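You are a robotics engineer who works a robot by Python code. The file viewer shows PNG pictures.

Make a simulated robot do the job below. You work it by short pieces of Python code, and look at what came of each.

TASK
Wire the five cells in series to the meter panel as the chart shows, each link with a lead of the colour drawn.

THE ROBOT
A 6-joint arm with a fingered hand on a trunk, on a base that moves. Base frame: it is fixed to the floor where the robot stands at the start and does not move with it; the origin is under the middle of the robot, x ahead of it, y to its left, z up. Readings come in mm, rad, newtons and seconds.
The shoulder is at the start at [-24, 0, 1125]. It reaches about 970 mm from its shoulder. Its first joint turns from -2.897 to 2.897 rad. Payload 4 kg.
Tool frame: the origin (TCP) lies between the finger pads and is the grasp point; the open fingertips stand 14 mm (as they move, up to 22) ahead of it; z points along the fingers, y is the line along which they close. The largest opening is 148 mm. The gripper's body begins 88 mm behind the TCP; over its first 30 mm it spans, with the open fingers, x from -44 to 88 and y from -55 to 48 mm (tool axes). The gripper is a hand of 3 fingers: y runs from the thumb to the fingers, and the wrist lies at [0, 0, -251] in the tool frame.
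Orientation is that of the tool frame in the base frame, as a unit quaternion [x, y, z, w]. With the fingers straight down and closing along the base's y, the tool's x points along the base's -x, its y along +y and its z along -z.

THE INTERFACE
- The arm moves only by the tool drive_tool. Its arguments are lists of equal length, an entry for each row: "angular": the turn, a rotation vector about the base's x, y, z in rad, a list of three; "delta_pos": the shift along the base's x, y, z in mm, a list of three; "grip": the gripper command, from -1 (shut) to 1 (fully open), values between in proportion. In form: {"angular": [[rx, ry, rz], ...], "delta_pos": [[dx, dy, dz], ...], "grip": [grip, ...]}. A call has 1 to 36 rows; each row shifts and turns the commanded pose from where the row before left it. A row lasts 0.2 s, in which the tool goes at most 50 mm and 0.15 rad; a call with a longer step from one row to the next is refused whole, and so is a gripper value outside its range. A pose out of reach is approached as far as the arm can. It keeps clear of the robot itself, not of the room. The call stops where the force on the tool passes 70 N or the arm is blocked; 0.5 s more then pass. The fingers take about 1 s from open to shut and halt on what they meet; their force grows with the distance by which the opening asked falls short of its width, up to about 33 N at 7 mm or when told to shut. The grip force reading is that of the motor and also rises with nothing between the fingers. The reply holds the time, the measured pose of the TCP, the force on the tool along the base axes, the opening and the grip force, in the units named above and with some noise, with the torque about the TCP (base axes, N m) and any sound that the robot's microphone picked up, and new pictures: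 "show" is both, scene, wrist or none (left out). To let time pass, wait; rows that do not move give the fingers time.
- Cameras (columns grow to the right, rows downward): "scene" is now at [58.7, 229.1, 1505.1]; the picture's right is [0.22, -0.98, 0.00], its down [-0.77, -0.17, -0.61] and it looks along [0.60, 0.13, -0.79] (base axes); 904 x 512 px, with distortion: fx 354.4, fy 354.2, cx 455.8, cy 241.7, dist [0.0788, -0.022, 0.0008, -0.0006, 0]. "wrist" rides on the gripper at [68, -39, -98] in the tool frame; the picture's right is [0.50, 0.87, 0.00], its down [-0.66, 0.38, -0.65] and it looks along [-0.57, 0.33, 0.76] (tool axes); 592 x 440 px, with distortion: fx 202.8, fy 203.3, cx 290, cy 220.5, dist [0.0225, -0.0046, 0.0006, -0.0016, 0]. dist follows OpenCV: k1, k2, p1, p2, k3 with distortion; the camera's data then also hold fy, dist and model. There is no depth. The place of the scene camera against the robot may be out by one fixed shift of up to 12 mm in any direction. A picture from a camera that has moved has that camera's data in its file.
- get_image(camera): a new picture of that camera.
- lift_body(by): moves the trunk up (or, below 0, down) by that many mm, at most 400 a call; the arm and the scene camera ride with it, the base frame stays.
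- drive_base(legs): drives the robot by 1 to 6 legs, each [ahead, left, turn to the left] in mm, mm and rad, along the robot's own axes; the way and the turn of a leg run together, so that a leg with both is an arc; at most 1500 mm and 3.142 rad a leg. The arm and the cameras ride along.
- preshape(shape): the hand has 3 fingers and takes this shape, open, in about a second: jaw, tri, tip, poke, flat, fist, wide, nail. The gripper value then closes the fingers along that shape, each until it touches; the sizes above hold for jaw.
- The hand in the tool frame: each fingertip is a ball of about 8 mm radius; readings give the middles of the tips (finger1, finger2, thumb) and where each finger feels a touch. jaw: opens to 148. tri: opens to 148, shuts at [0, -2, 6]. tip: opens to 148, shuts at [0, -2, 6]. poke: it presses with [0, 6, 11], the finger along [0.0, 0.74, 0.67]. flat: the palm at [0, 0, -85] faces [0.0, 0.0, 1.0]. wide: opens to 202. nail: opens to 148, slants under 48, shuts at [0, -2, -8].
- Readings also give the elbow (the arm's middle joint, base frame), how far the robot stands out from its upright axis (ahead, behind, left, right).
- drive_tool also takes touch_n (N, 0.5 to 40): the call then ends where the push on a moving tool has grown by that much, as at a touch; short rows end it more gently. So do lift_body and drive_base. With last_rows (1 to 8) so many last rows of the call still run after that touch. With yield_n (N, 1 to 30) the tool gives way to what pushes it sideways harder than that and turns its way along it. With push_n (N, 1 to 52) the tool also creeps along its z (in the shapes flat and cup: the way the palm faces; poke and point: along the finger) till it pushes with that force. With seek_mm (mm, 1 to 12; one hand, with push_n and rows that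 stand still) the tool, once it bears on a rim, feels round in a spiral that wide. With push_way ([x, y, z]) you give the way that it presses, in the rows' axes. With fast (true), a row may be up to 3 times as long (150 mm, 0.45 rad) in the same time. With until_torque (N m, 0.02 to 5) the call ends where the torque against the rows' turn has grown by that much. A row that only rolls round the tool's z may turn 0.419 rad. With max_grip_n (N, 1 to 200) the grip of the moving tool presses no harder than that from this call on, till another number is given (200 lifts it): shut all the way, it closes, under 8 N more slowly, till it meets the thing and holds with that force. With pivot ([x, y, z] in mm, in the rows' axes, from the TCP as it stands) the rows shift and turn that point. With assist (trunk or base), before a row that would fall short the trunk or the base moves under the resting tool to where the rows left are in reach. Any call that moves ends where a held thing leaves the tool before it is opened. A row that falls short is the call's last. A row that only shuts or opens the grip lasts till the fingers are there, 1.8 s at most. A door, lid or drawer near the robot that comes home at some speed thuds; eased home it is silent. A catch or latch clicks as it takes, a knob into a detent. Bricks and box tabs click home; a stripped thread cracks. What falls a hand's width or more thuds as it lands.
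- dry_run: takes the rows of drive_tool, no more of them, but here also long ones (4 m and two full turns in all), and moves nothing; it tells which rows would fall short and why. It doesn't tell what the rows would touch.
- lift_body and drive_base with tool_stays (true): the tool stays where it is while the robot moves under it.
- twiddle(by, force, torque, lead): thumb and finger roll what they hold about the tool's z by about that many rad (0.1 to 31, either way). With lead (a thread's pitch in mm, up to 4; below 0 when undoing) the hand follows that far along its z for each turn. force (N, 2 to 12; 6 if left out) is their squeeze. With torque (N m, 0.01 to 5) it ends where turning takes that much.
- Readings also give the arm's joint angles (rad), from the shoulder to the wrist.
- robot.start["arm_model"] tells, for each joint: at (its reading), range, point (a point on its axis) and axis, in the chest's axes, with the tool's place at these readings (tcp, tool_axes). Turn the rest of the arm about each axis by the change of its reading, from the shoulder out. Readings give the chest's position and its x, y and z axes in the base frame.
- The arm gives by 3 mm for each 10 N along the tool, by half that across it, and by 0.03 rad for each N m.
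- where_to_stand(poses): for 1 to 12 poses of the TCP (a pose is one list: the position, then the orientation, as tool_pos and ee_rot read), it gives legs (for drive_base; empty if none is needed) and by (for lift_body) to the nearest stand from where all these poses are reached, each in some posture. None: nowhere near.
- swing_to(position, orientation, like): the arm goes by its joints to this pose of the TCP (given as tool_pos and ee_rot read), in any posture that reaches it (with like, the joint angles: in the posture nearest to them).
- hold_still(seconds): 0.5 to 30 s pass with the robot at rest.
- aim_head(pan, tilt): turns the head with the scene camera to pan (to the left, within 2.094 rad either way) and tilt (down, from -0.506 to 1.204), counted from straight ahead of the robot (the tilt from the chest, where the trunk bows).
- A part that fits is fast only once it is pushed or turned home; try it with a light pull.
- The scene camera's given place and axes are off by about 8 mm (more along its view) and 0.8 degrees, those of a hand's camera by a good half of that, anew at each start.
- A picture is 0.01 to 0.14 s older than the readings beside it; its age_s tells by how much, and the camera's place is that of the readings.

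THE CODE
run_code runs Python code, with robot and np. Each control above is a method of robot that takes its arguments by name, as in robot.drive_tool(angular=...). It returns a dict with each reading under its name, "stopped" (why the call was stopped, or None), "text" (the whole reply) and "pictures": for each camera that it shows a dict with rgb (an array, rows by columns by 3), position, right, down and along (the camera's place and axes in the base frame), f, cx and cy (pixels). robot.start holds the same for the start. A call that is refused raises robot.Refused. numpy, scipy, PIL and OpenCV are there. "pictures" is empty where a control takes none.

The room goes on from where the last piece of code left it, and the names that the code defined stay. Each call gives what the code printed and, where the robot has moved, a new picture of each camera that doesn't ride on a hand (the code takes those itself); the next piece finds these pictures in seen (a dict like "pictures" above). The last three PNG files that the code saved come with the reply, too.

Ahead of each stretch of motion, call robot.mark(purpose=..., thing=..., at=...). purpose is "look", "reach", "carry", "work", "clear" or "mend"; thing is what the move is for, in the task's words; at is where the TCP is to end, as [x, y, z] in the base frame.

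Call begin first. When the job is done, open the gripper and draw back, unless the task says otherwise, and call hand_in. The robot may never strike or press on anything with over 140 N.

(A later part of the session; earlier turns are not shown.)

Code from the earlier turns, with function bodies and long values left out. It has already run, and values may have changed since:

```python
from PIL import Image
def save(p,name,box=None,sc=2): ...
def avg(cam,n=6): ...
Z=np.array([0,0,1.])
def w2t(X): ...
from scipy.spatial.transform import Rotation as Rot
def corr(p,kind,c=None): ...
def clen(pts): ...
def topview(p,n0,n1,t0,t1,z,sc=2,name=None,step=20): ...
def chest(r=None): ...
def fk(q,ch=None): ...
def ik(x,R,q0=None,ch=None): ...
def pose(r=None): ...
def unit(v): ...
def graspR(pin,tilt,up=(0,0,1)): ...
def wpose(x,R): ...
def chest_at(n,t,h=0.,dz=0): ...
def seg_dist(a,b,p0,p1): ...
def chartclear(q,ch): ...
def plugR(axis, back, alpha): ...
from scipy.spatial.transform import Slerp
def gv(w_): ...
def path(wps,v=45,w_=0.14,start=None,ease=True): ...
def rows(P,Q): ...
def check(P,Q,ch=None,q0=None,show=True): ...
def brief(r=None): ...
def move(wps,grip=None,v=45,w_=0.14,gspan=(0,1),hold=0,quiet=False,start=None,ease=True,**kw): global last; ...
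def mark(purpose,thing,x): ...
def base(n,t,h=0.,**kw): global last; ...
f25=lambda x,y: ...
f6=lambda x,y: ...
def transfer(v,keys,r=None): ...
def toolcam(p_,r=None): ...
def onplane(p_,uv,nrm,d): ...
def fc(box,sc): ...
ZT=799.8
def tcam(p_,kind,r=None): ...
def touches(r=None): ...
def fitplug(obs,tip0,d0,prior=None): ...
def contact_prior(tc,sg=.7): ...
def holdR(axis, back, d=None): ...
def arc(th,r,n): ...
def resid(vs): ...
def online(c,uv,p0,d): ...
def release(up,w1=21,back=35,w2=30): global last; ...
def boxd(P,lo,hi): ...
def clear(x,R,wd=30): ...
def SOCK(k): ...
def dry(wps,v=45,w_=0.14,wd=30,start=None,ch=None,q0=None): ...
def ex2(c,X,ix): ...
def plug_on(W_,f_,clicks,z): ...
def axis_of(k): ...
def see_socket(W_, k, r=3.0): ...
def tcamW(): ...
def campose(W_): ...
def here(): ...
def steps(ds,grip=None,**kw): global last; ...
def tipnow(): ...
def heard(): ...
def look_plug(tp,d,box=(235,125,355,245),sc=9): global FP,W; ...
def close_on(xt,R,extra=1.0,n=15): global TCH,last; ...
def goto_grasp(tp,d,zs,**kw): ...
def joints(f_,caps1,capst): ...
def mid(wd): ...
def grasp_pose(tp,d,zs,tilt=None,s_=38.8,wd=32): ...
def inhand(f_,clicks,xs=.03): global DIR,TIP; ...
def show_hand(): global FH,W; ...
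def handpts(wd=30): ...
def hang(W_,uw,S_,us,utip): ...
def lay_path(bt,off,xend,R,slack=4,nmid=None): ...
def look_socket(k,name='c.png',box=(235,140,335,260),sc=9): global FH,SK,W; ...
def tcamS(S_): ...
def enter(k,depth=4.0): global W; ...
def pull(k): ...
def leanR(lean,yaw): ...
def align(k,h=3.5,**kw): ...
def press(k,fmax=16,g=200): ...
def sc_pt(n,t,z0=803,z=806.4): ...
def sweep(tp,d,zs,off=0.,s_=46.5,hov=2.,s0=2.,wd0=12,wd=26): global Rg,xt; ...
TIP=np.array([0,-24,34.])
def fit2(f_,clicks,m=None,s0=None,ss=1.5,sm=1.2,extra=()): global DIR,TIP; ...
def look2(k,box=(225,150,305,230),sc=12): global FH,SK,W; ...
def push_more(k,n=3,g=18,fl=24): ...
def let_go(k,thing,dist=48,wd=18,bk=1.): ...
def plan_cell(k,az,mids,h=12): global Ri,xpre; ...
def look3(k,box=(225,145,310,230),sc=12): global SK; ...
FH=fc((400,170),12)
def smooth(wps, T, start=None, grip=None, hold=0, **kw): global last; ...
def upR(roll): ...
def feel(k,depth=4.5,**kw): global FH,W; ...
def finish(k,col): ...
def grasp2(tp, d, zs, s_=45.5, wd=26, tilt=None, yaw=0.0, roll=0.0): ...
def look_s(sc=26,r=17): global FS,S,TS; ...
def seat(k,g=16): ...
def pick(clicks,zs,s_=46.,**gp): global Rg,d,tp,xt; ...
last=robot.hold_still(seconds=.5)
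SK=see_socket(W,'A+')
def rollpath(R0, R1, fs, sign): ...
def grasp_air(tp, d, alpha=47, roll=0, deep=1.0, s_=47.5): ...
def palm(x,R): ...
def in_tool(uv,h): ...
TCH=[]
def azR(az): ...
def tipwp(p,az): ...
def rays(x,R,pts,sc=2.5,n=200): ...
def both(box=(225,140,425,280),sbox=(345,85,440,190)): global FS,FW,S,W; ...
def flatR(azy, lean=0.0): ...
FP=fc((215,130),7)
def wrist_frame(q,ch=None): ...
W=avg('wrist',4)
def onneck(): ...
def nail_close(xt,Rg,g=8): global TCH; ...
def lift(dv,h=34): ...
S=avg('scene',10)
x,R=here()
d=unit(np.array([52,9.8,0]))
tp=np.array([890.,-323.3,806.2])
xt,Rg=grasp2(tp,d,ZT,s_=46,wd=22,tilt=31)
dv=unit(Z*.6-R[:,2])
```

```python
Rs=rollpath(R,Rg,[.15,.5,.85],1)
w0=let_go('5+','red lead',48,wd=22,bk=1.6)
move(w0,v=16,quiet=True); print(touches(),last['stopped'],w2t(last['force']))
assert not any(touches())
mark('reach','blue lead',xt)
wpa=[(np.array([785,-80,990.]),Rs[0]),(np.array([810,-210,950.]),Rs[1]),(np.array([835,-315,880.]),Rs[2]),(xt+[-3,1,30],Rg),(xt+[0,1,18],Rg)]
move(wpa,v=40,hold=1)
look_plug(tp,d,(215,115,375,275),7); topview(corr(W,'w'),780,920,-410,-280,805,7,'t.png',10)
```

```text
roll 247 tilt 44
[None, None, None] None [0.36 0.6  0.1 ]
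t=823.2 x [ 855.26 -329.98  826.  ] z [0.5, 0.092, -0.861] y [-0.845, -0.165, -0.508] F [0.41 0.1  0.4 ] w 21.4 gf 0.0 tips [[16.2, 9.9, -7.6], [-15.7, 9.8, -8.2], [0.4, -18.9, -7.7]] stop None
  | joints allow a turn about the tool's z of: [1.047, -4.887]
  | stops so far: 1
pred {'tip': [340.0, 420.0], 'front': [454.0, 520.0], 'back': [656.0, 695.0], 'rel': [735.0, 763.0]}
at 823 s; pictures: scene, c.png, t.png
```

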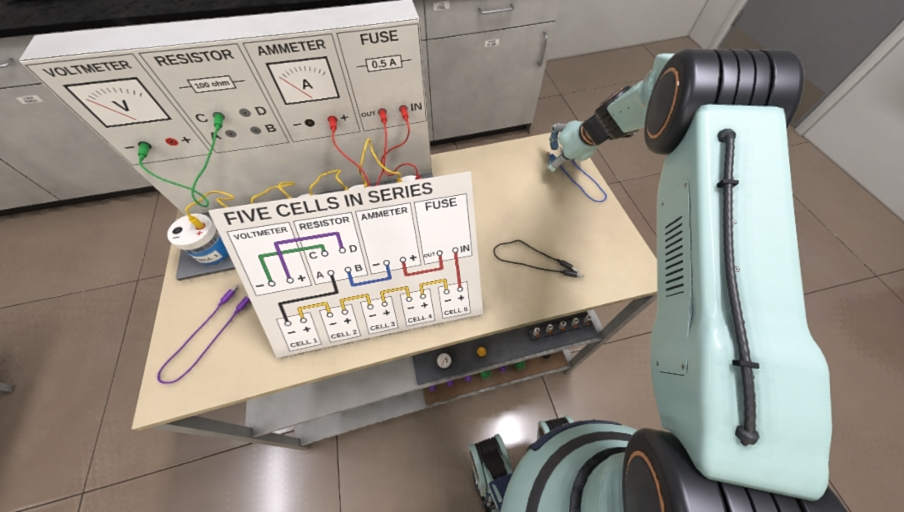

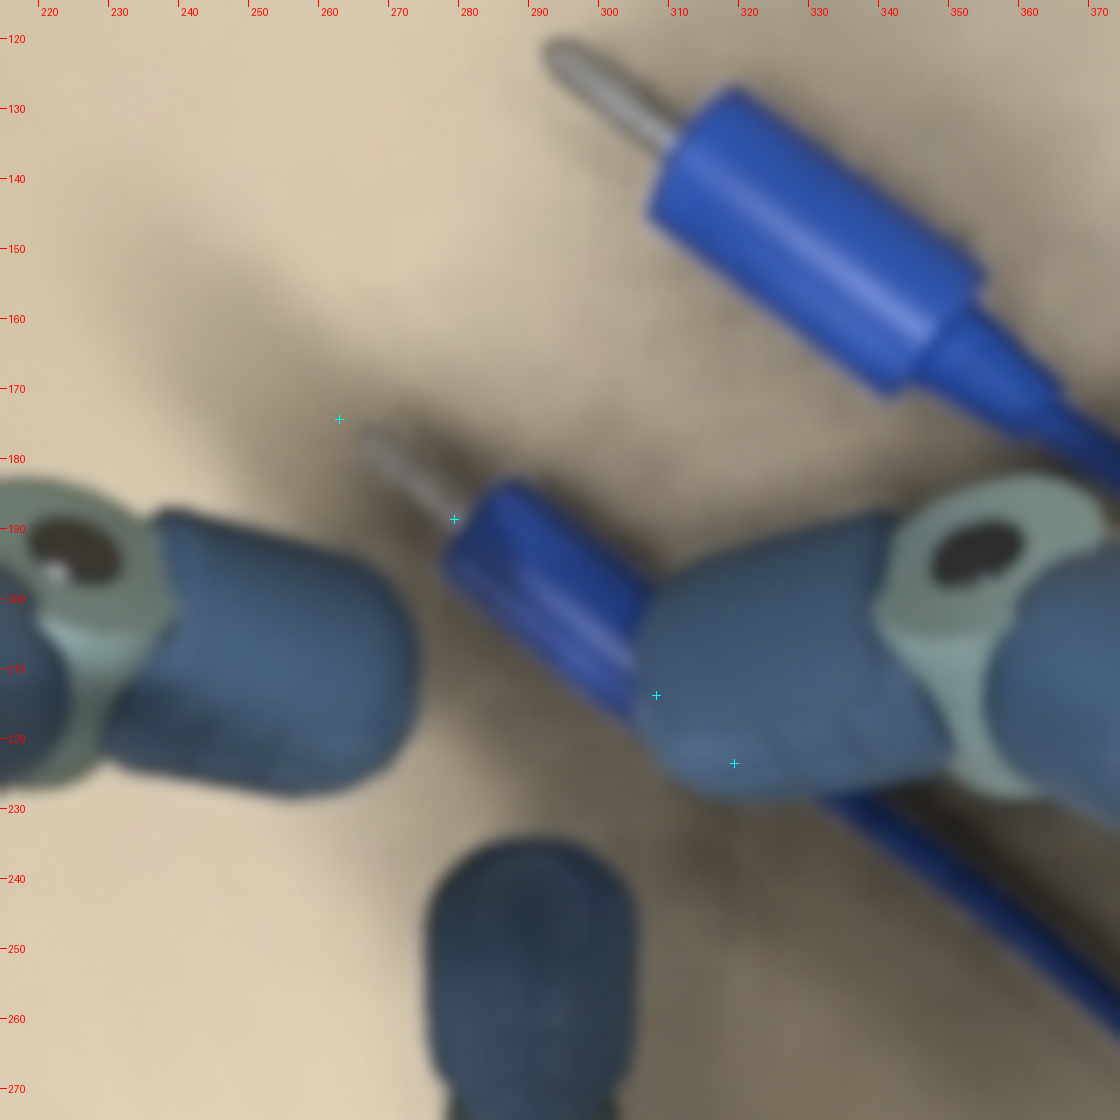

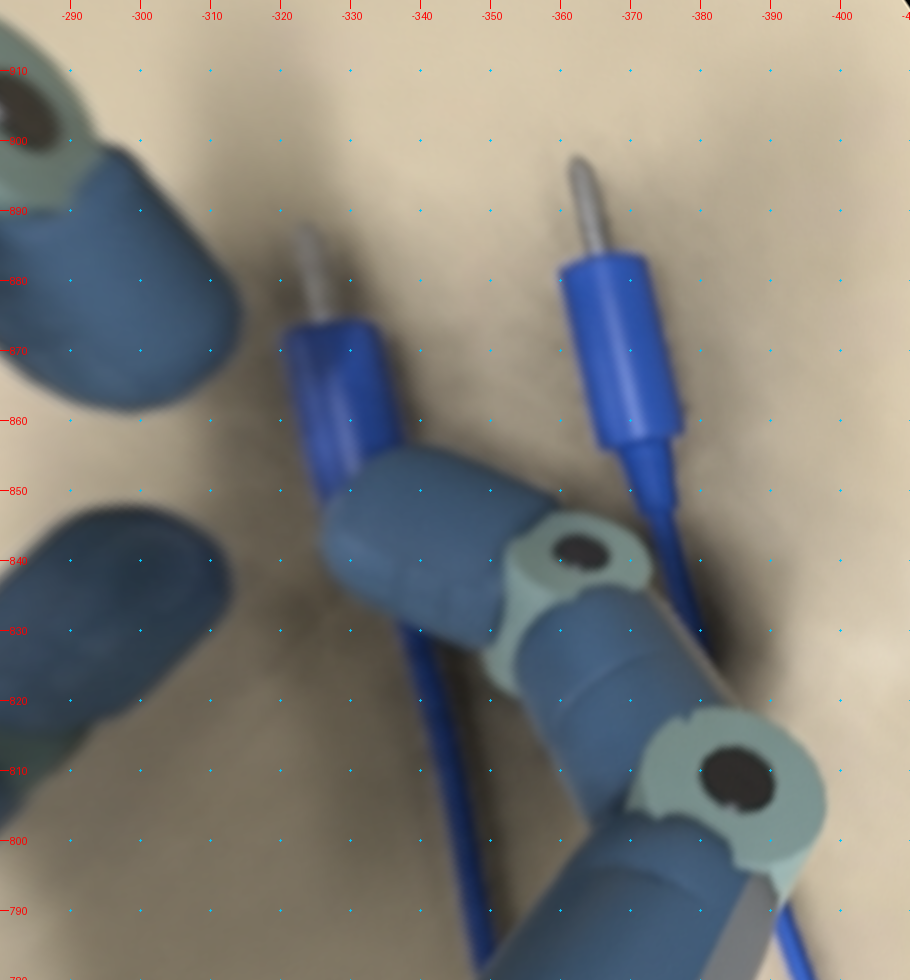

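```python
def nail_close(xt,Rg,g=8,wd=26):
    global TCH
    for it in range(3):
        x,_=here(); e=xt-x; k=max(2,int(np.ceil((-e[2]+2)/1.6)))
        steps([np.array([e[0]*(i==0),e[1]*(i==0),0])*(it==0)+[0,0,min(e[2]-2,-2)/k] for i in range(k)],touch_n=3.5); e=here()[0]-xt; print('down',e,w2t(last['force']),touches())
        if any(touches()) and e[2]<2.5 or e[2]<-1.5: break
    dd=(Rg@np.array([0,(wd/2+8)/2-5,0])+[0,0,-.7])/3
    steps([dd]*3+[0*dd],grip=[gv(wd*.73),gv(wd*.46),gv(6),-1.],max_grip_n=g); print('closed',last['fingertips'],touches(),last['gripper_force'],w2t(last['force'])); TCH=[]
    for g2 in (10,11,13):
        if onneck(): break
        steps([[0,0,.6],0*Z,0*Z],grip=-1.,max_grip_n=g2); print('more',g2,last['fingertips'],touches(),last['gripper_force'],w2t(last['force']))
    return onneck()
tp,d2=plug_on(W,FP,{'tip':(362,432),'front':(481,525)},ZT); d=unit(np.array([50,12.5,0]))
xt,R2=grasp2(tp,d,ZT,s_=46,wd=22,tilt=31); xt=xt+[0,1.2,0]; x,R=here(); print(xt-x); Rg=R2
move([(xt+[0,0,7],Rg)],v=6,w_=.08,start=(x,R),quiet=True,ease=False)
if nail_close(xt,Rg,wd=22):
    mark('carry','blue lead',here()[0]+[0,0,34]); lift((-2,2))
else: show_hand()
```

```text
plug tip [ 887.53 -324.38  806.2 ] dir [0.97 0.24 0.  ] scale 1.00
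[ -0.4   -1.41 -18.28]
down [-2.02 -0.34  1.86] [ 0.05 -0.5   1.4 ] [[37.7, 15.0, -7.9], None, None]
closed [[11.3, 5.7, -10.6], [-10.4, 6.0, -11.1], [-0.1, -14.1, -9.7]] [None, [-3.2, 7.7, -3.5], [1.3, -8.5, -3.1]] 6.0 [ 0.58 -0.59  6.1 ]
more 10 [[11.3, 5.7, -10.6], [-11.0, 6.1, -10.5], [-0.1, -14.1, -9.7]] [None, [-2.5, 6.9, -3.6], [0.8, -9.4, -3.0]] 5.2 [ 0.68 -0.41  5.5 ]
more 11 [[11.3, 5.7, -10.6], [-11.0, 6.1, -10.5], [-0.1, -14.1, -9.7]] [None, [-3.4, 7.2, -3.5], [0.1, -9.4, -3.1]] 5.1 [0.73 1.2  4.6 ]
more 13 [[10.4, 5.6, -10.4], [-11.0, 6.1, -10.5], [0.2, -13.4, -9.3]] [[2.4, 7.4, -2.9], [-3.7, 7.1, -2.6], [0.6, -6.7, -2.2]] 4.8 [-0.26  0.16  3.6 ]
t=830.7 x [ 848.6  -329.21  838.5 ] z [0.506, 0.122, -0.854] y [-0.828, -0.207, -0.52] F [0.65 0.31 0.4 ] w 7.6 gf 8.5 tips [[9.5, 4.3, -10.1], [-9.5, 4.0, -9.4], [-0.2, -7.8, -11.5]] stop None
  | touch: [[3.1, 3.7, -5.4], [-3.0, 4.5, -5.6], [-0.4, -2.7, -5.5]]
  | joints allow a turn about the tool's z of: [1.222, -4.712]
  | stops so far: 1
at 831 s; pictures: scene, c.png
```

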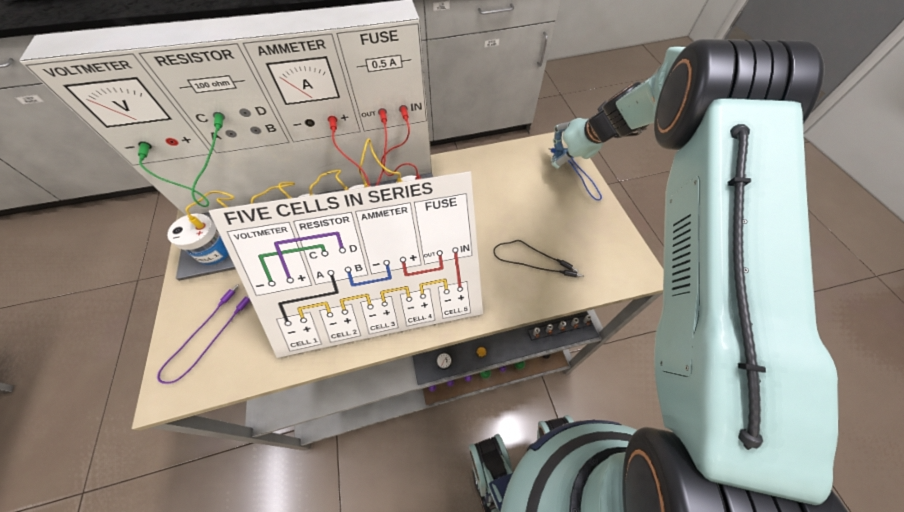

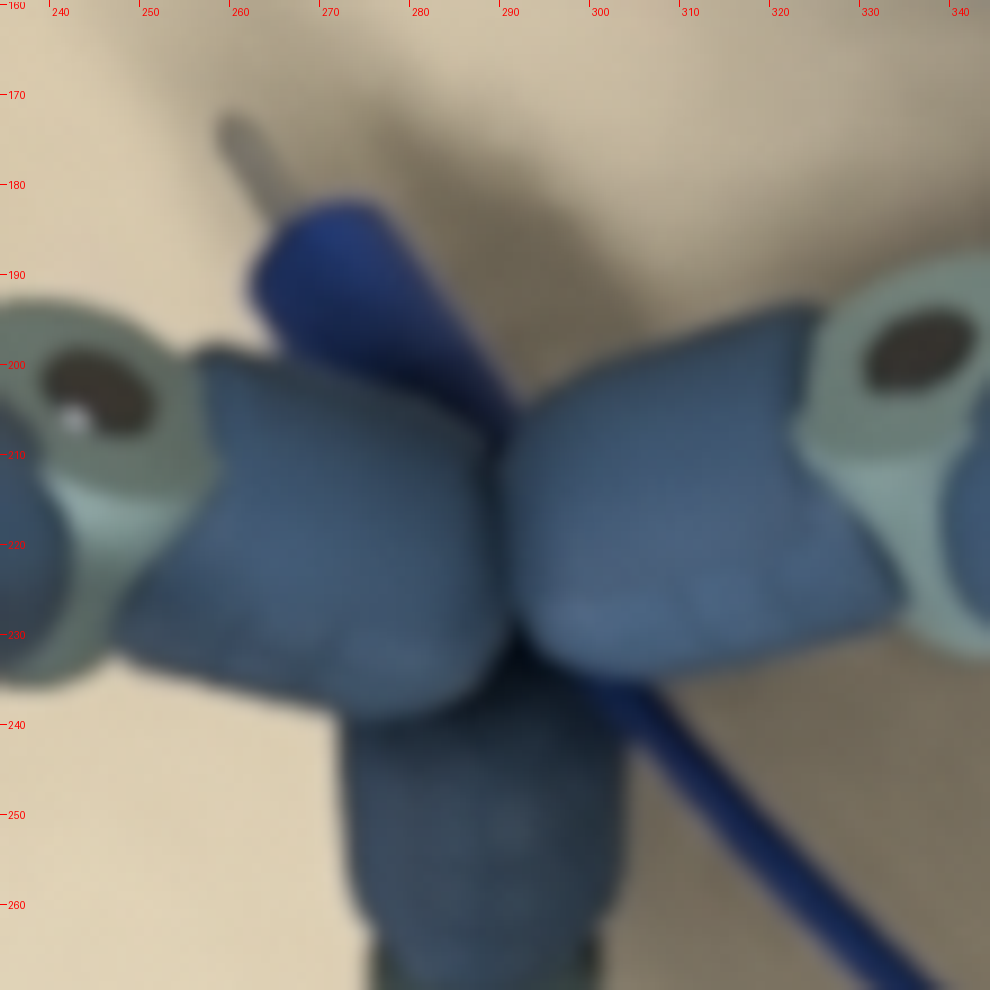

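```python
fit2(FH,{'tip':(228,118),'front':(315,252)},s0=47.5,ss=.8)
ch=chest_at(183,520)
for rel in [(680,555),(665,560),(650,565),(680,580),(665,580),(650,580),(690,590)]:
    out=[]
    for az in (150,165,180,200,220):
        dd=np.array([np.cos(np.radians(az)),np.sin(np.radians(az)),0]); tq=np.array([*rel,806.2])+52*dd; xq,Rq=grasp2(tq,dd,ZT,s_=46,tilt=31); c=clear(xq,Rq,26); out.append((az,c['lids'][0],c['plugs'][0],c['chart'][0]))
    print(rel,'dist V+ %.0f 1- %.0f'%(np.linalg.norm(np.array([*rel,806])-[845,486.6,1014]),np.linalg.norm(np.array([*rel,806])-[775,531,945])),out)
S=avg('scene',8); topview(corr(S,'s'),440,900,380,640,803,2.5,'t.png')
```

```text
tip [  0.13 -23.79  33.27] dir [0.002, -0.577, 0.816] alpha 35.3 res [-0.2 -0.1  0.5  0.4  0.   0.  -0.3 -0.2  0.3] sd [0.68 0.38 1.04]
s 47.8
(680, 555) dist V+ 274 1- 170 [(150, -12, 8, 124), (165, -12, 16, 150), (180, -9, 20, 174), (200, -10, 39, 163), (220, -2, 56, 154)]
(665, 560) dist V+ 285 1- 180 [(150, 3, 19, 118), (165, 4, 26, 145), (180, 7, 36, 170), (200, 6, 52, 162), (220, 13, 67, 152)]
(650, 565) dist V+ 296 1- 190 [(150, 16, 32, 113), (165, 16, 37, 140), (180, 21, 51, 166), (200, 21, 66, 163), (220, 29, 80, 152)]
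(680, 580) dist V+ 281 1- 175 [(150, 0, 23, 142), (165, 4, 23, 169), (180, 1, 32, 194), (200, 9, 60, 186), (220, 14, 78, 176)]
(665, 580) dist V+ 290 1- 184 [(150, 11, 31, 133), (165, 14, 37, 161), (180, 14, 45, 186), (200, 18, 67, 181), (220, 24, 84, 170)]
(650, 580) dist V+ 300 1- 193 [(150, 20, 40, 125), (165, 23, 48, 153), (180, 28, 58, 179), (200, 29, 77, 177), (220, 36, 92, 166)]
(690, 590) dist V+ 279 1- 173 [(150, 0, 21, 156), (165, 1, 17, 183), (180, 1, 31, 208), (200, 9, 65, 198), (220, 17, 85, 189)]
at 831 s; pictures: t.png
```

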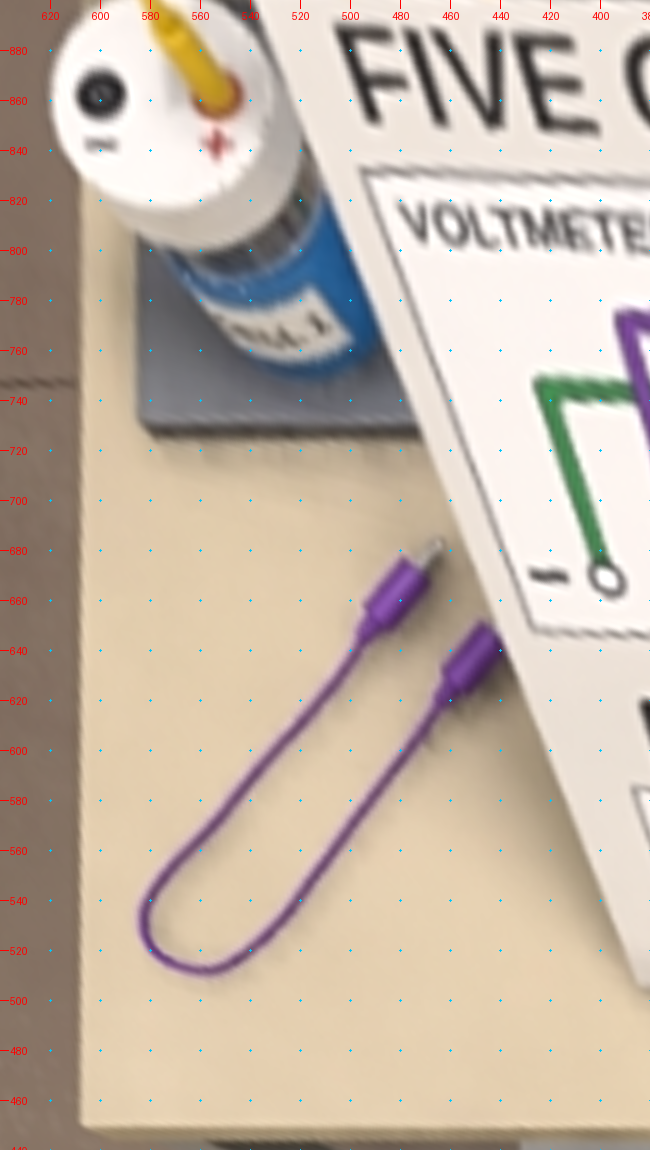

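```python
x,R=here(); Ru=upR(-35); Rs=Slerp([0,1],Rot.from_matrix([R,Ru]))([.1,.4,.8]).as_matrix()
wpA=[(np.array([835,-325,920.]),Rs[0]),(np.array([815,-315,1080.]),Rs[1]),(np.array([800,-270,1230.]),Rs[2]),(np.array([792,-160,1320.]),Ru),(np.array([790,-60,1352.]),Ru)]
o=dry(wpA,v=40,wd=6); print(np.round(o[::3,[0,1,2,4,5,6,7,8,9]],2))
qe=np.insert(o[-1,4:],2,0.)
wpB=[(np.array([700,575,1325.]),Ru),(np.array([640,580,1240.]),Ru),(np.array([635,580,1172.]),Ru),(np.array([640,579,1158.]),Ru),(np.array([705,558,1138.]),Ru),(np.array([772,522,1088.]),Ru),(np.array([820,492,1030.]),Ru),(SOCK('V+')+[-9,0,0]-Ru@TIP,Ru)]
o=dry(wpB,v=40,wd=6,start=(np.array([788,551,1352.]),Ru),ch=chest_at(183,520),q0=qe); print(np.round(o[::2,[0,1,2,4,5,6,7,8,9]],2))
```

```text
rows 18 ikerr 0.0 maxdq 0.11 chart fore/hand 308 339 q min [0.15, -0.0, 1.24, 0.86, 0.52, 1.76] max [0.57, 0.98, 1.63, 1.16, 0.9, 2.73] end [0.15, -0.0, 1.63, 0.96, 0.59, 2.73]
{'panel': (204, 0, 18), 'chart': (277, 7, 7), 'table': (35, 5, 0), 'lids': (316, 7, 2), 'plugs': (325, 7, 3)}
every row is in reach
[[  0.     0.01 308.     0.45   0.98   1.24   0.86   0.52   1.76]
 [  0.     0.08 341.     0.48   0.79   1.36   0.9    0.6    1.8 ]
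 [  0.     0.06 392.     0.53   0.59   1.43   0.97   0.75   1.9 ]
 [  0.     0.06 440.     0.57   0.42   1.47   1.06   0.87   2.06]
 [  0.     0.07 461.     0.53   0.24   1.53   1.15   0.89   2.25]
 [  0.     0.08 446.     0.36   0.07   1.62   1.15   0.74   2.46]
 [  0.     0.05 436.     0.15  -0.     1.63   0.96   0.59   2.73]]
rows 16 ikerr 0.0 maxdq 0.30 chart fore/hand 80 60 q min [0.09, -0.34, 1.63, 0.94, 0.42, 1.31] max [0.24, 0.54, 2.45, 2.13, 0.67, 2.75] end [0.24, 0.54, 1.86, 2.12, 0.67, 1.32]
{'panel': (36, 11, 16), 'chart': (27, 19, 16), 'table': (182, 2, 16), 'lids': (82, 2, 16), 'plugs': (31, 6, 16)}
[[  0.     0.02 426.     0.14  -0.02   1.63   0.94   0.59   2.75]
 [  0.     0.13 432.     0.11  -0.15   1.81   0.98   0.54   2.71]
 [  0.     0.13 425.     0.09  -0.3    2.07   1.14   0.47   2.52]
 [  0.     0.25 391.     0.09  -0.34   2.3    1.54   0.42   2.08]
 [  0.     0.28 340.     0.09  -0.23   2.45   2.06   0.49   1.5 ]
 [  0.     0.1  274.     0.14  -0.01   2.3    2.1    0.54   1.43]
 [  0.     0.1  202.     0.19   0.2    2.14   2.11   0.61   1.37]
 [  0.     0.1  129.     0.23   0.4    2.     2.13   0.66   1.32]
 [  0.     0.05  80.     0.24   0.54   1.86   2.12   0.67   1.32]]
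at 831 s; pictures: scene
```

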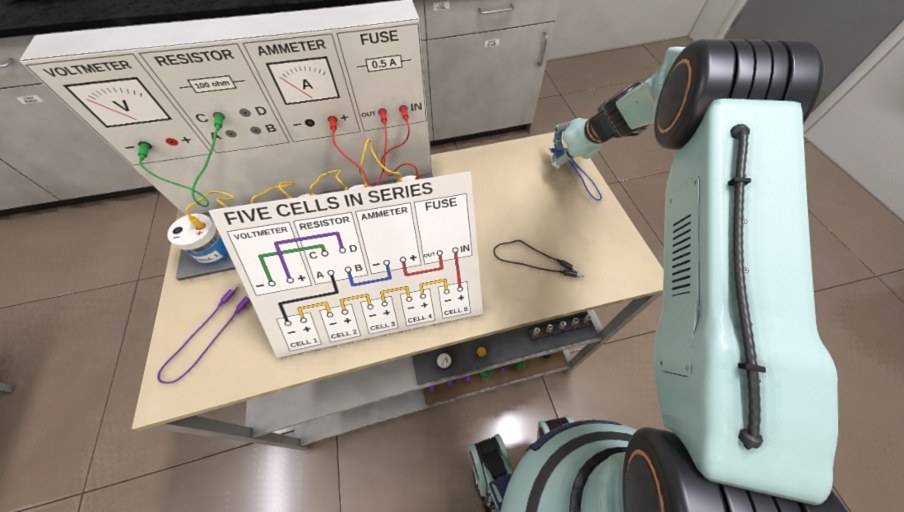

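```python
Ru=upR(-30); Rs=Slerp([0,1],Rot.from_matrix([R,Ru]))([.1,.4,.8]).as_matrix()
wpA=[(np.array([835,-325,920.]),Rs[0]),(np.array([815,-315,1080.]),Rs[1]),(np.array([800,-270,1230.]),Rs[2]),(np.array([792,-170,1325.]),Ru),(np.array([790,-70,1360.]),Ru)]
o=dry(wpA,v=40,wd=6)
mark('carry','blue lead',SOCK('V+')-[8,0,0]-Ru@TIP); smooth(wpA,7.,start=(x,R),hold=1); print(touches())
S=avg('scene',1); save(S,'s.png',(300,0,660,300),3.4); W=avg('wrist',1); save(W,'w.png',None,2)
```

```text
rows 18 ikerr 0.0 maxdq 0.13 chart fore/hand 308 338 q min [0.14, -0.01, 1.24, 0.82, 0.52, 1.76] max [0.56, 0.98, 1.59, 1.1, 0.85, 2.78] end [0.14, -0.01, 1.59, 0.82, 0.6, 2.78]
{'panel': (215, 0, 18), 'chart': (276, 7, 7), 'table': (35, 5, 0), 'lids': (316, 7, 2), 'plugs': (325, 7, 3)}
every row is in reach
t=838.1 x [ 790.34  -70.4  1358.9 ] z [0.815, 0.297, -0.498] y [-0.58, 0.408, -0.705] F [ 0.07  0.89 -1.1 ] w 4.6 gf 9.2 tips [[9.4, 4.1, -9.4], [-8.7, 4.8, -8.7], [0.0, -7.2, -10.7]] stop None
  | touch: [[3.5, 4.5, -4.5], [-2.4, 3.4, -4.6], [0.6, -2.0, -5.8]]
  | joints allow a turn about the tool's z of: [0.175, -5.76]
  | stops so far: 1
[[3.5, 4.5, -4.5], [-2.4, 3.4, -4.6], [0.6, -2.0, -5.8]]
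at 839 s; pictures: scene, s.png, w.png
```

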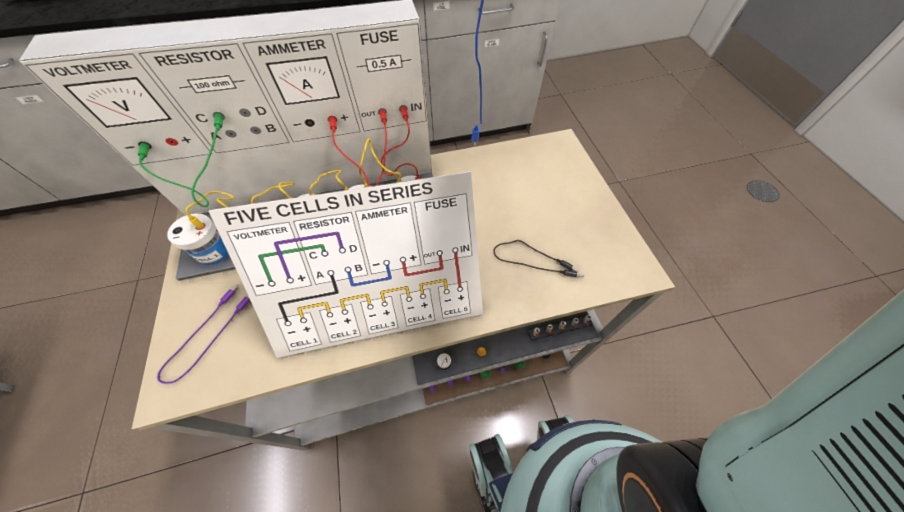

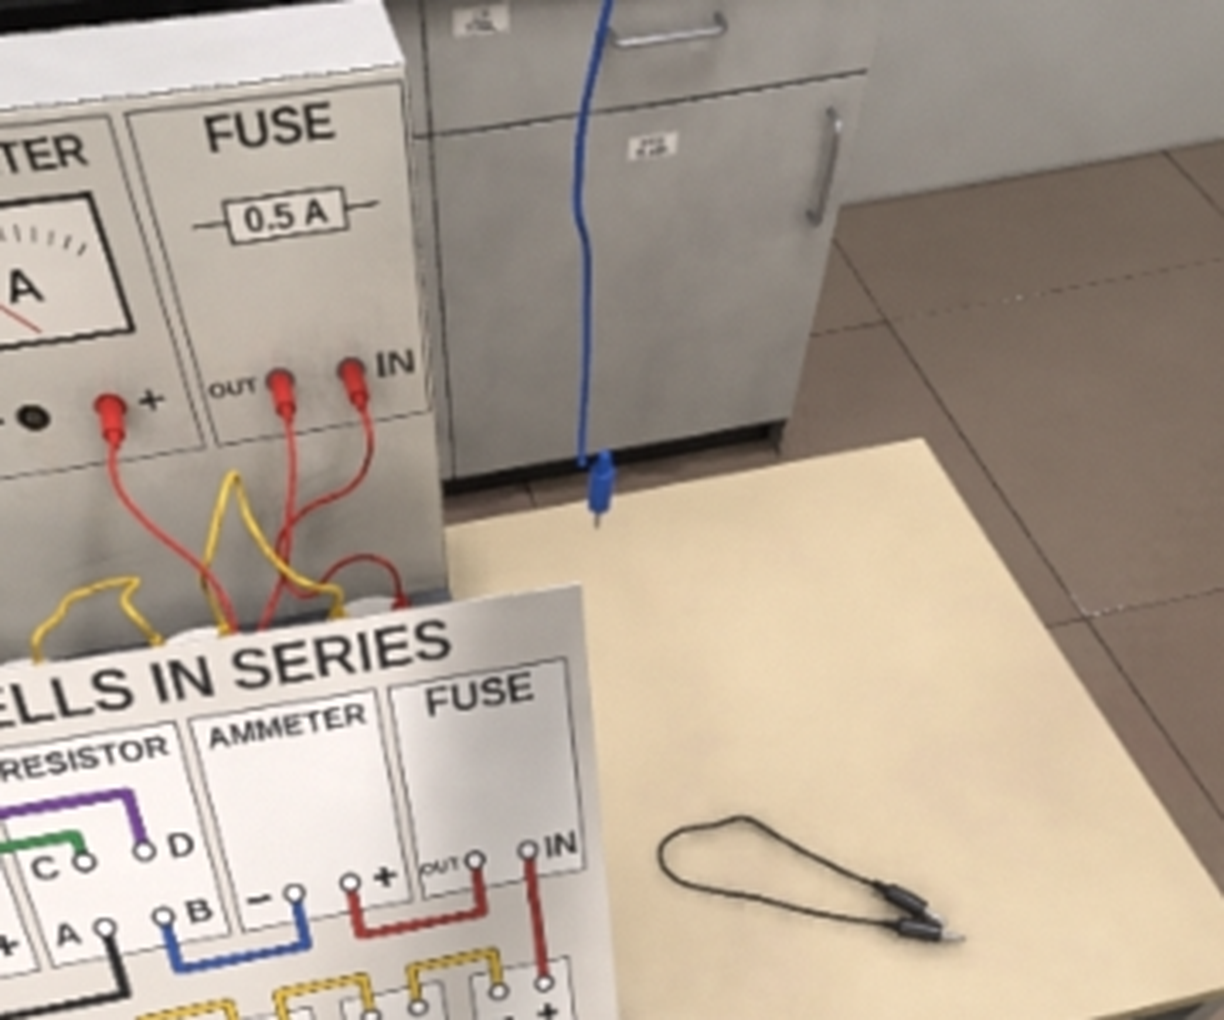

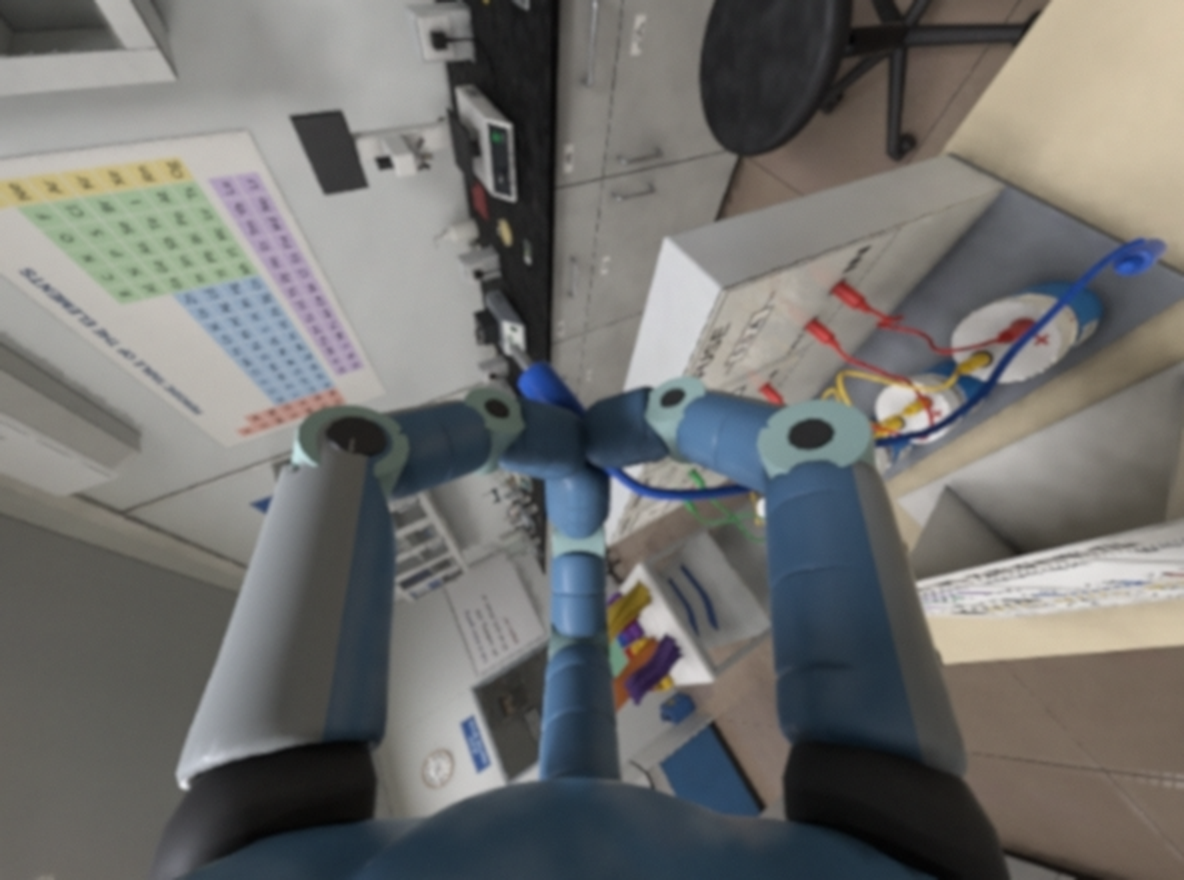

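```python
base(183,520); print(touches())
r=robot.aim_head(pan=-0.35,tilt=1.0); last=r
S=avg('scene',1); save(S,'s.png',None,1.6); show_hand()
```

```text
t=847.5 x [ 796.33  532.5  1358.2 ] z [0.817, 0.289, -0.5] y [-0.577, 0.411, -0.706] F [-0.68  0.41  0.  ] w 4.6 gf 9.1 tips [[9.4, 4.1, -9.4], [-8.7, 4.8, -8.7], [0.0, -7.2, -10.7]] stop None
  | touch: [[2.8, 3.8, -4.4], [-2.9, 3.3, -4.9], [0.0, -1.9, -5.5]]
  | stops so far: 1
base [190.19 517.88   0.  ] -0.01 [623.0, 276.0, 350.0, 260.0]
[[2.8, 3.8, -4.4], [-2.9, 3.3, -4.9], [0.0, -1.9, -5.5]]
at 850 s; pictures: scene, s.png, c.png
```

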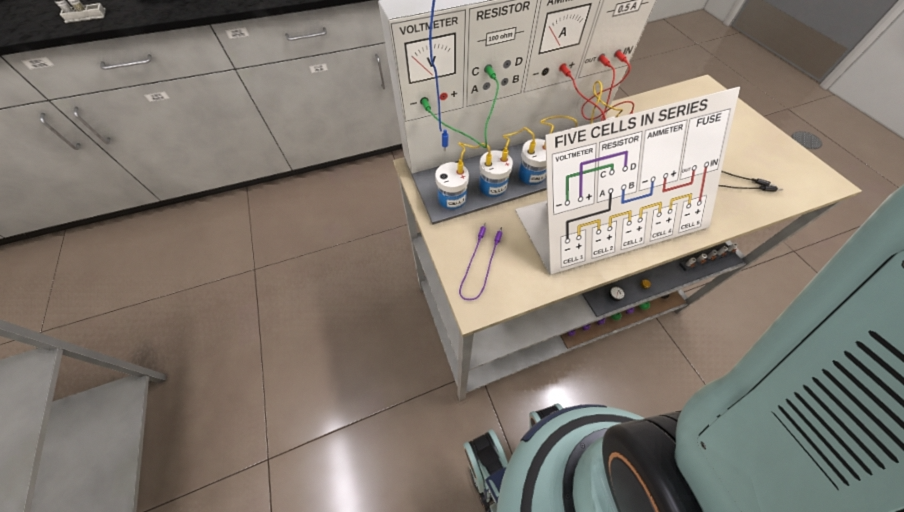

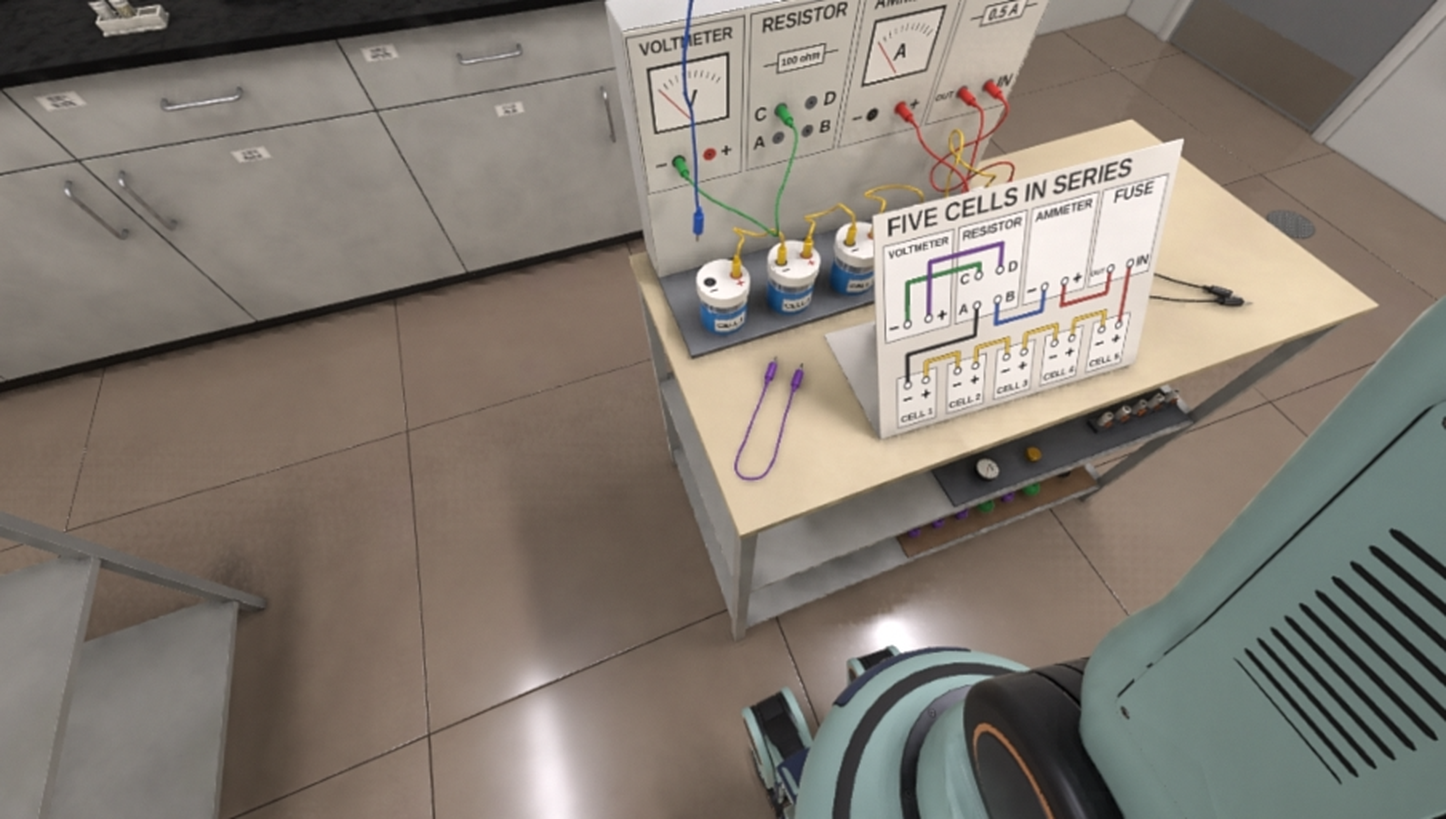

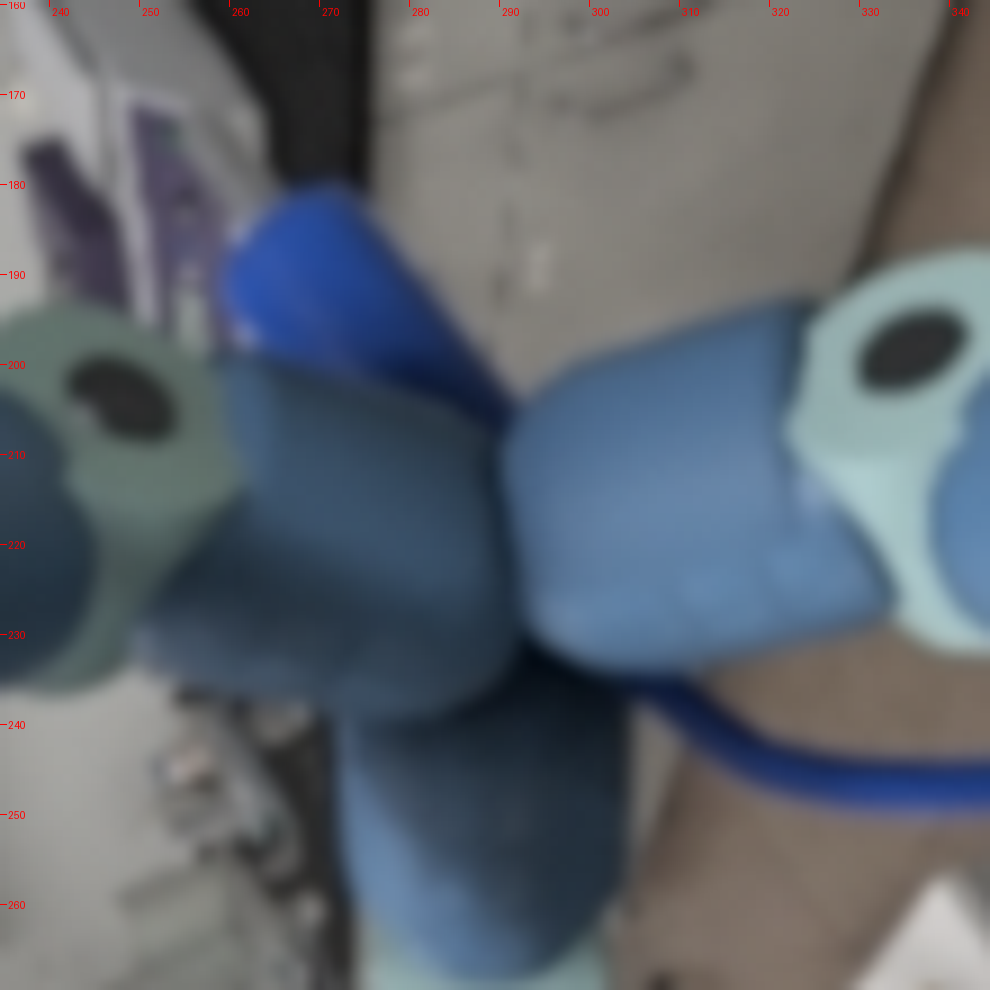

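```python
fit2(FH,{'tip':(186,104),'front':(288,243)},s0=47.5,ss=.8); Ru=upR(-28); x,R=here()
wpB=[(np.array([700,565,1325.]),Ru),(np.array([642,572,1245.]),Ru),(np.array([635,573,1182.]),Ru)]
wpC=[(np.array([640,573,1158.]),Ru),(np.array([705,556,1138.]),Ru),(np.array([772,522,1088.]),Ru),(np.array([820,492,1030.]),Ru),(SOCK('V+')+[-9,0,0]-Ru@TIP,Ru)]
o=dry(wpB+wpC,v=30,wd=6)
smooth(wpB,5.0,start=(x,R),hold=1)
ims=[]
for i in range(6):
    S=avg('scene',1); ims.append(S['rgb'][200:320,400:520])
Image.fromarray(np.vstack([np.hstack(ims[:3]),np.hstack(ims[3:])])).resize((1440,960),Image.BICUBIC).save('s.png'); W=avg('wrist',1); save(W,'w.png',None,2)
```

```text
tip [ -0.03 -27.06  32.5 ] dir [0.0, -0.637, 0.771] alpha 39.6 res [-0.1  0.   0.2 -0.1  0.  -0.1 -0.1 -0.1  0. ] sd [0.7  0.37 1.08]
s 47.5
rows 21 ikerr 0.0 maxdq 0.26 chart fore/hand 100 80 q min [0.07, -0.34, 1.59, 0.79, 0.38, 1.36] max [0.21, 0.51, 2.4, 1.99, 0.61, 2.79] end [0.21, 0.51, 1.85, 1.98, 0.55, 1.36]
{'panel': (35, 11, 21), 'chart': (45, 19, 21), 'table': (190, 2, 21), 'lids': (90, 2, 21), 'plugs': (32, 6, 21)}
every row is in reach
t=858.5 x [ 636.35  574.9  1182.5 ] z [0.77, 0.293, -0.567] y [-0.638, 0.363, -0.679] F [ 0.06  1.25 -0.8 ] w 4.6 gf 8.4 tips [[9.4, 4.1, -9.4], [-8.7, 4.8, -8.7], [0.0, -7.2, -10.7]] stop None
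  | touch: [[3.2, 4.3, -4.7], [-3.4, 3.1, -4.7], [0.1, -0.9, -6.4]]
  | joints allow a turn about the tool's z of: [1.047, -4.887]
  | stops so far: 1
at 859 s; pictures: scene, s.png, w.png
```

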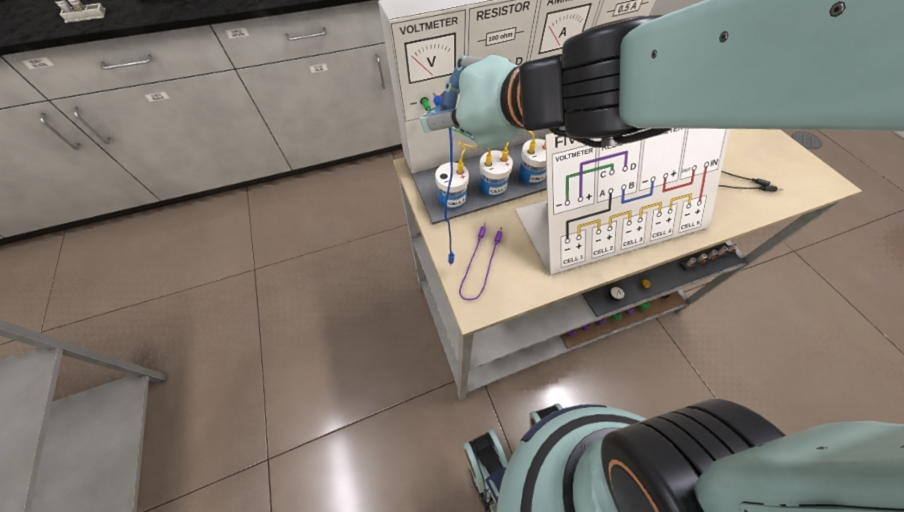

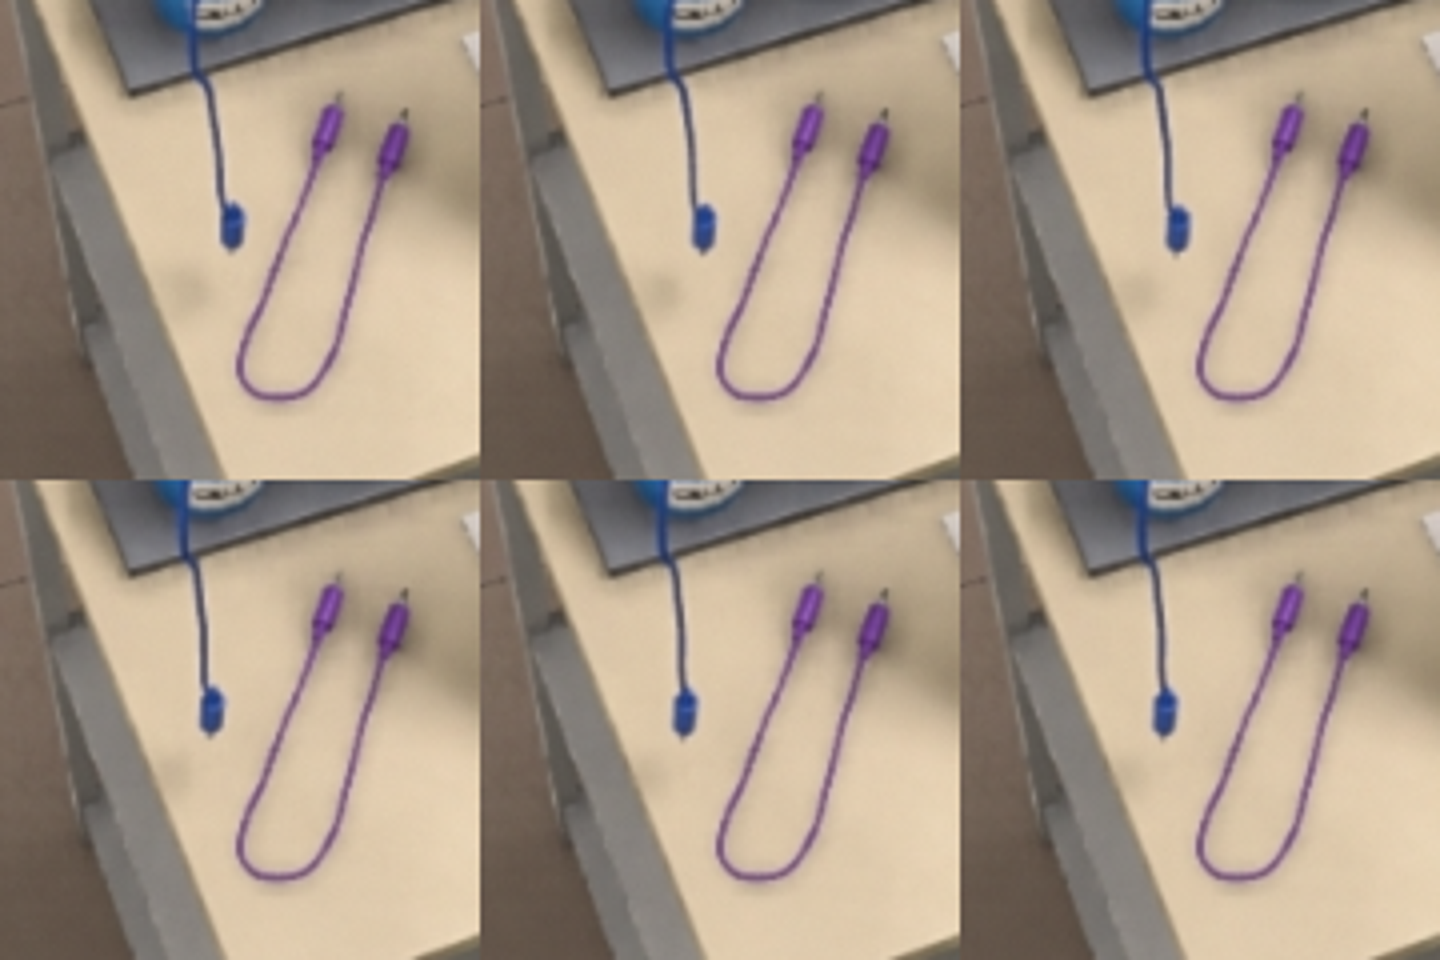

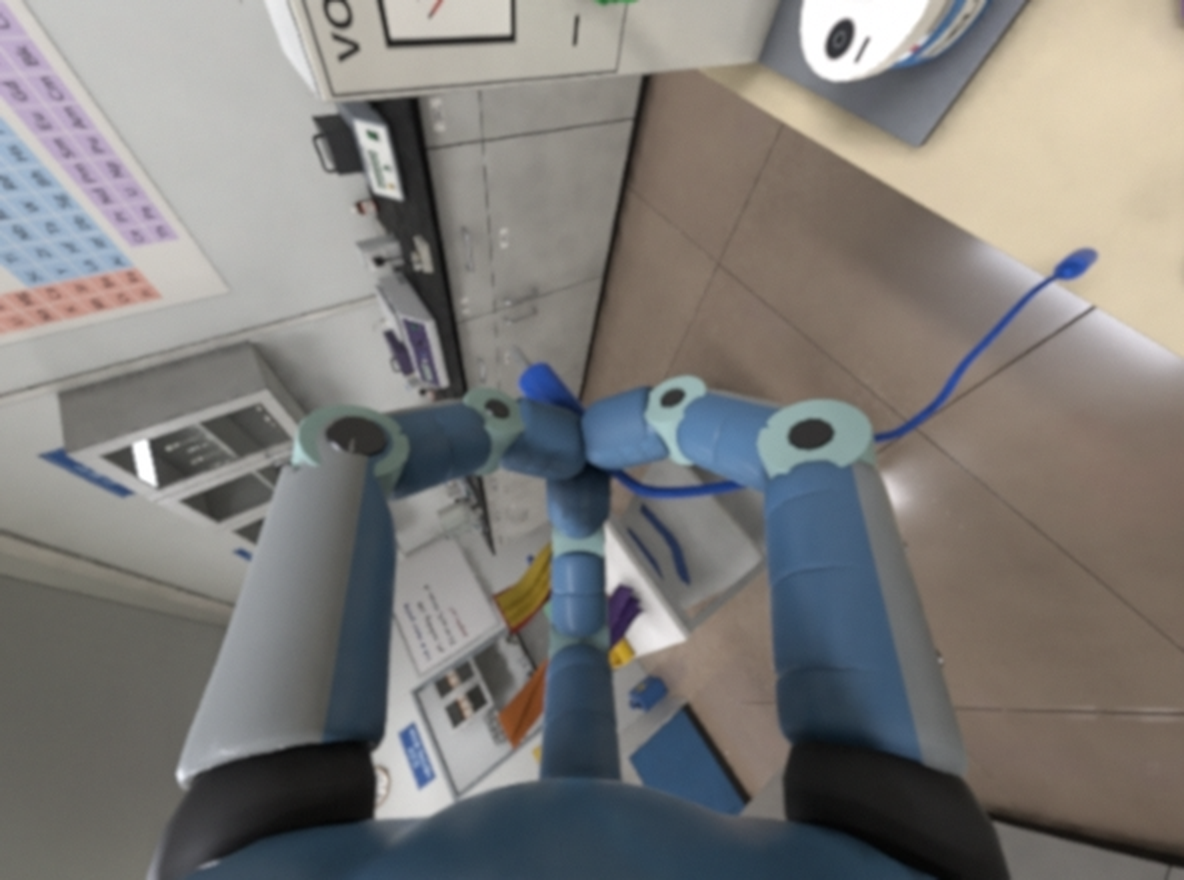

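```python
wpC=[(np.array([638,576,1160.]),Ru),(np.array([660,573,1148.]),Ru),(np.array([712,558,1128.]),Ru),(np.array([772,524,1082.]),Ru),(np.array([820,492,1028.]),Ru),(SOCK('V+')+[-9,0,0]-Ru@TIP,Ru)]
move(wpC,v=18,start=here(),hold=1)
look3('V+'); S=avg('scene',6); save(S,'s.png',(380,60,600,320),4); save(W,'w.png',None,2)
```

```text
t=862.7 x [ 838.88  486.74 1015.8 ] z [0.771, 0.306, -0.558] y [-0.637, 0.36, -0.682] F [-0.27  1.1  -1.5 ] w 4.4 gf 8.8 tips [[9.4, 4.1, -9.4], [-8.7, 4.8, -8.7], [0.0, -7.2, -10.7]] stop None
  | touch: [[2.1, 3.5, -3.9], [-3.2, 2.9, -4.0], [-0.5, -0.9, -5.9]]
  | joints allow a turn about the tool's z of: [1.571, -4.363]
  | stops so far: 1
socket [ 889.93  488.11 1014.68] off [0.  1.9 0. ] [[2.1, 3.5, -3.9], [-3.2, 2.9, -4.0], [-0.5, -0.9, -5.9]]
pred [[368.0, 319.0], [505.0, 503.0], [771.0, 858.0], [882.0, 1008.0]] sock [[311.0, 207.0]] tip-SK [-10.52  -1.24   1.92]
at 864 s; pictures: scene, c.png, s.png, w.png
```

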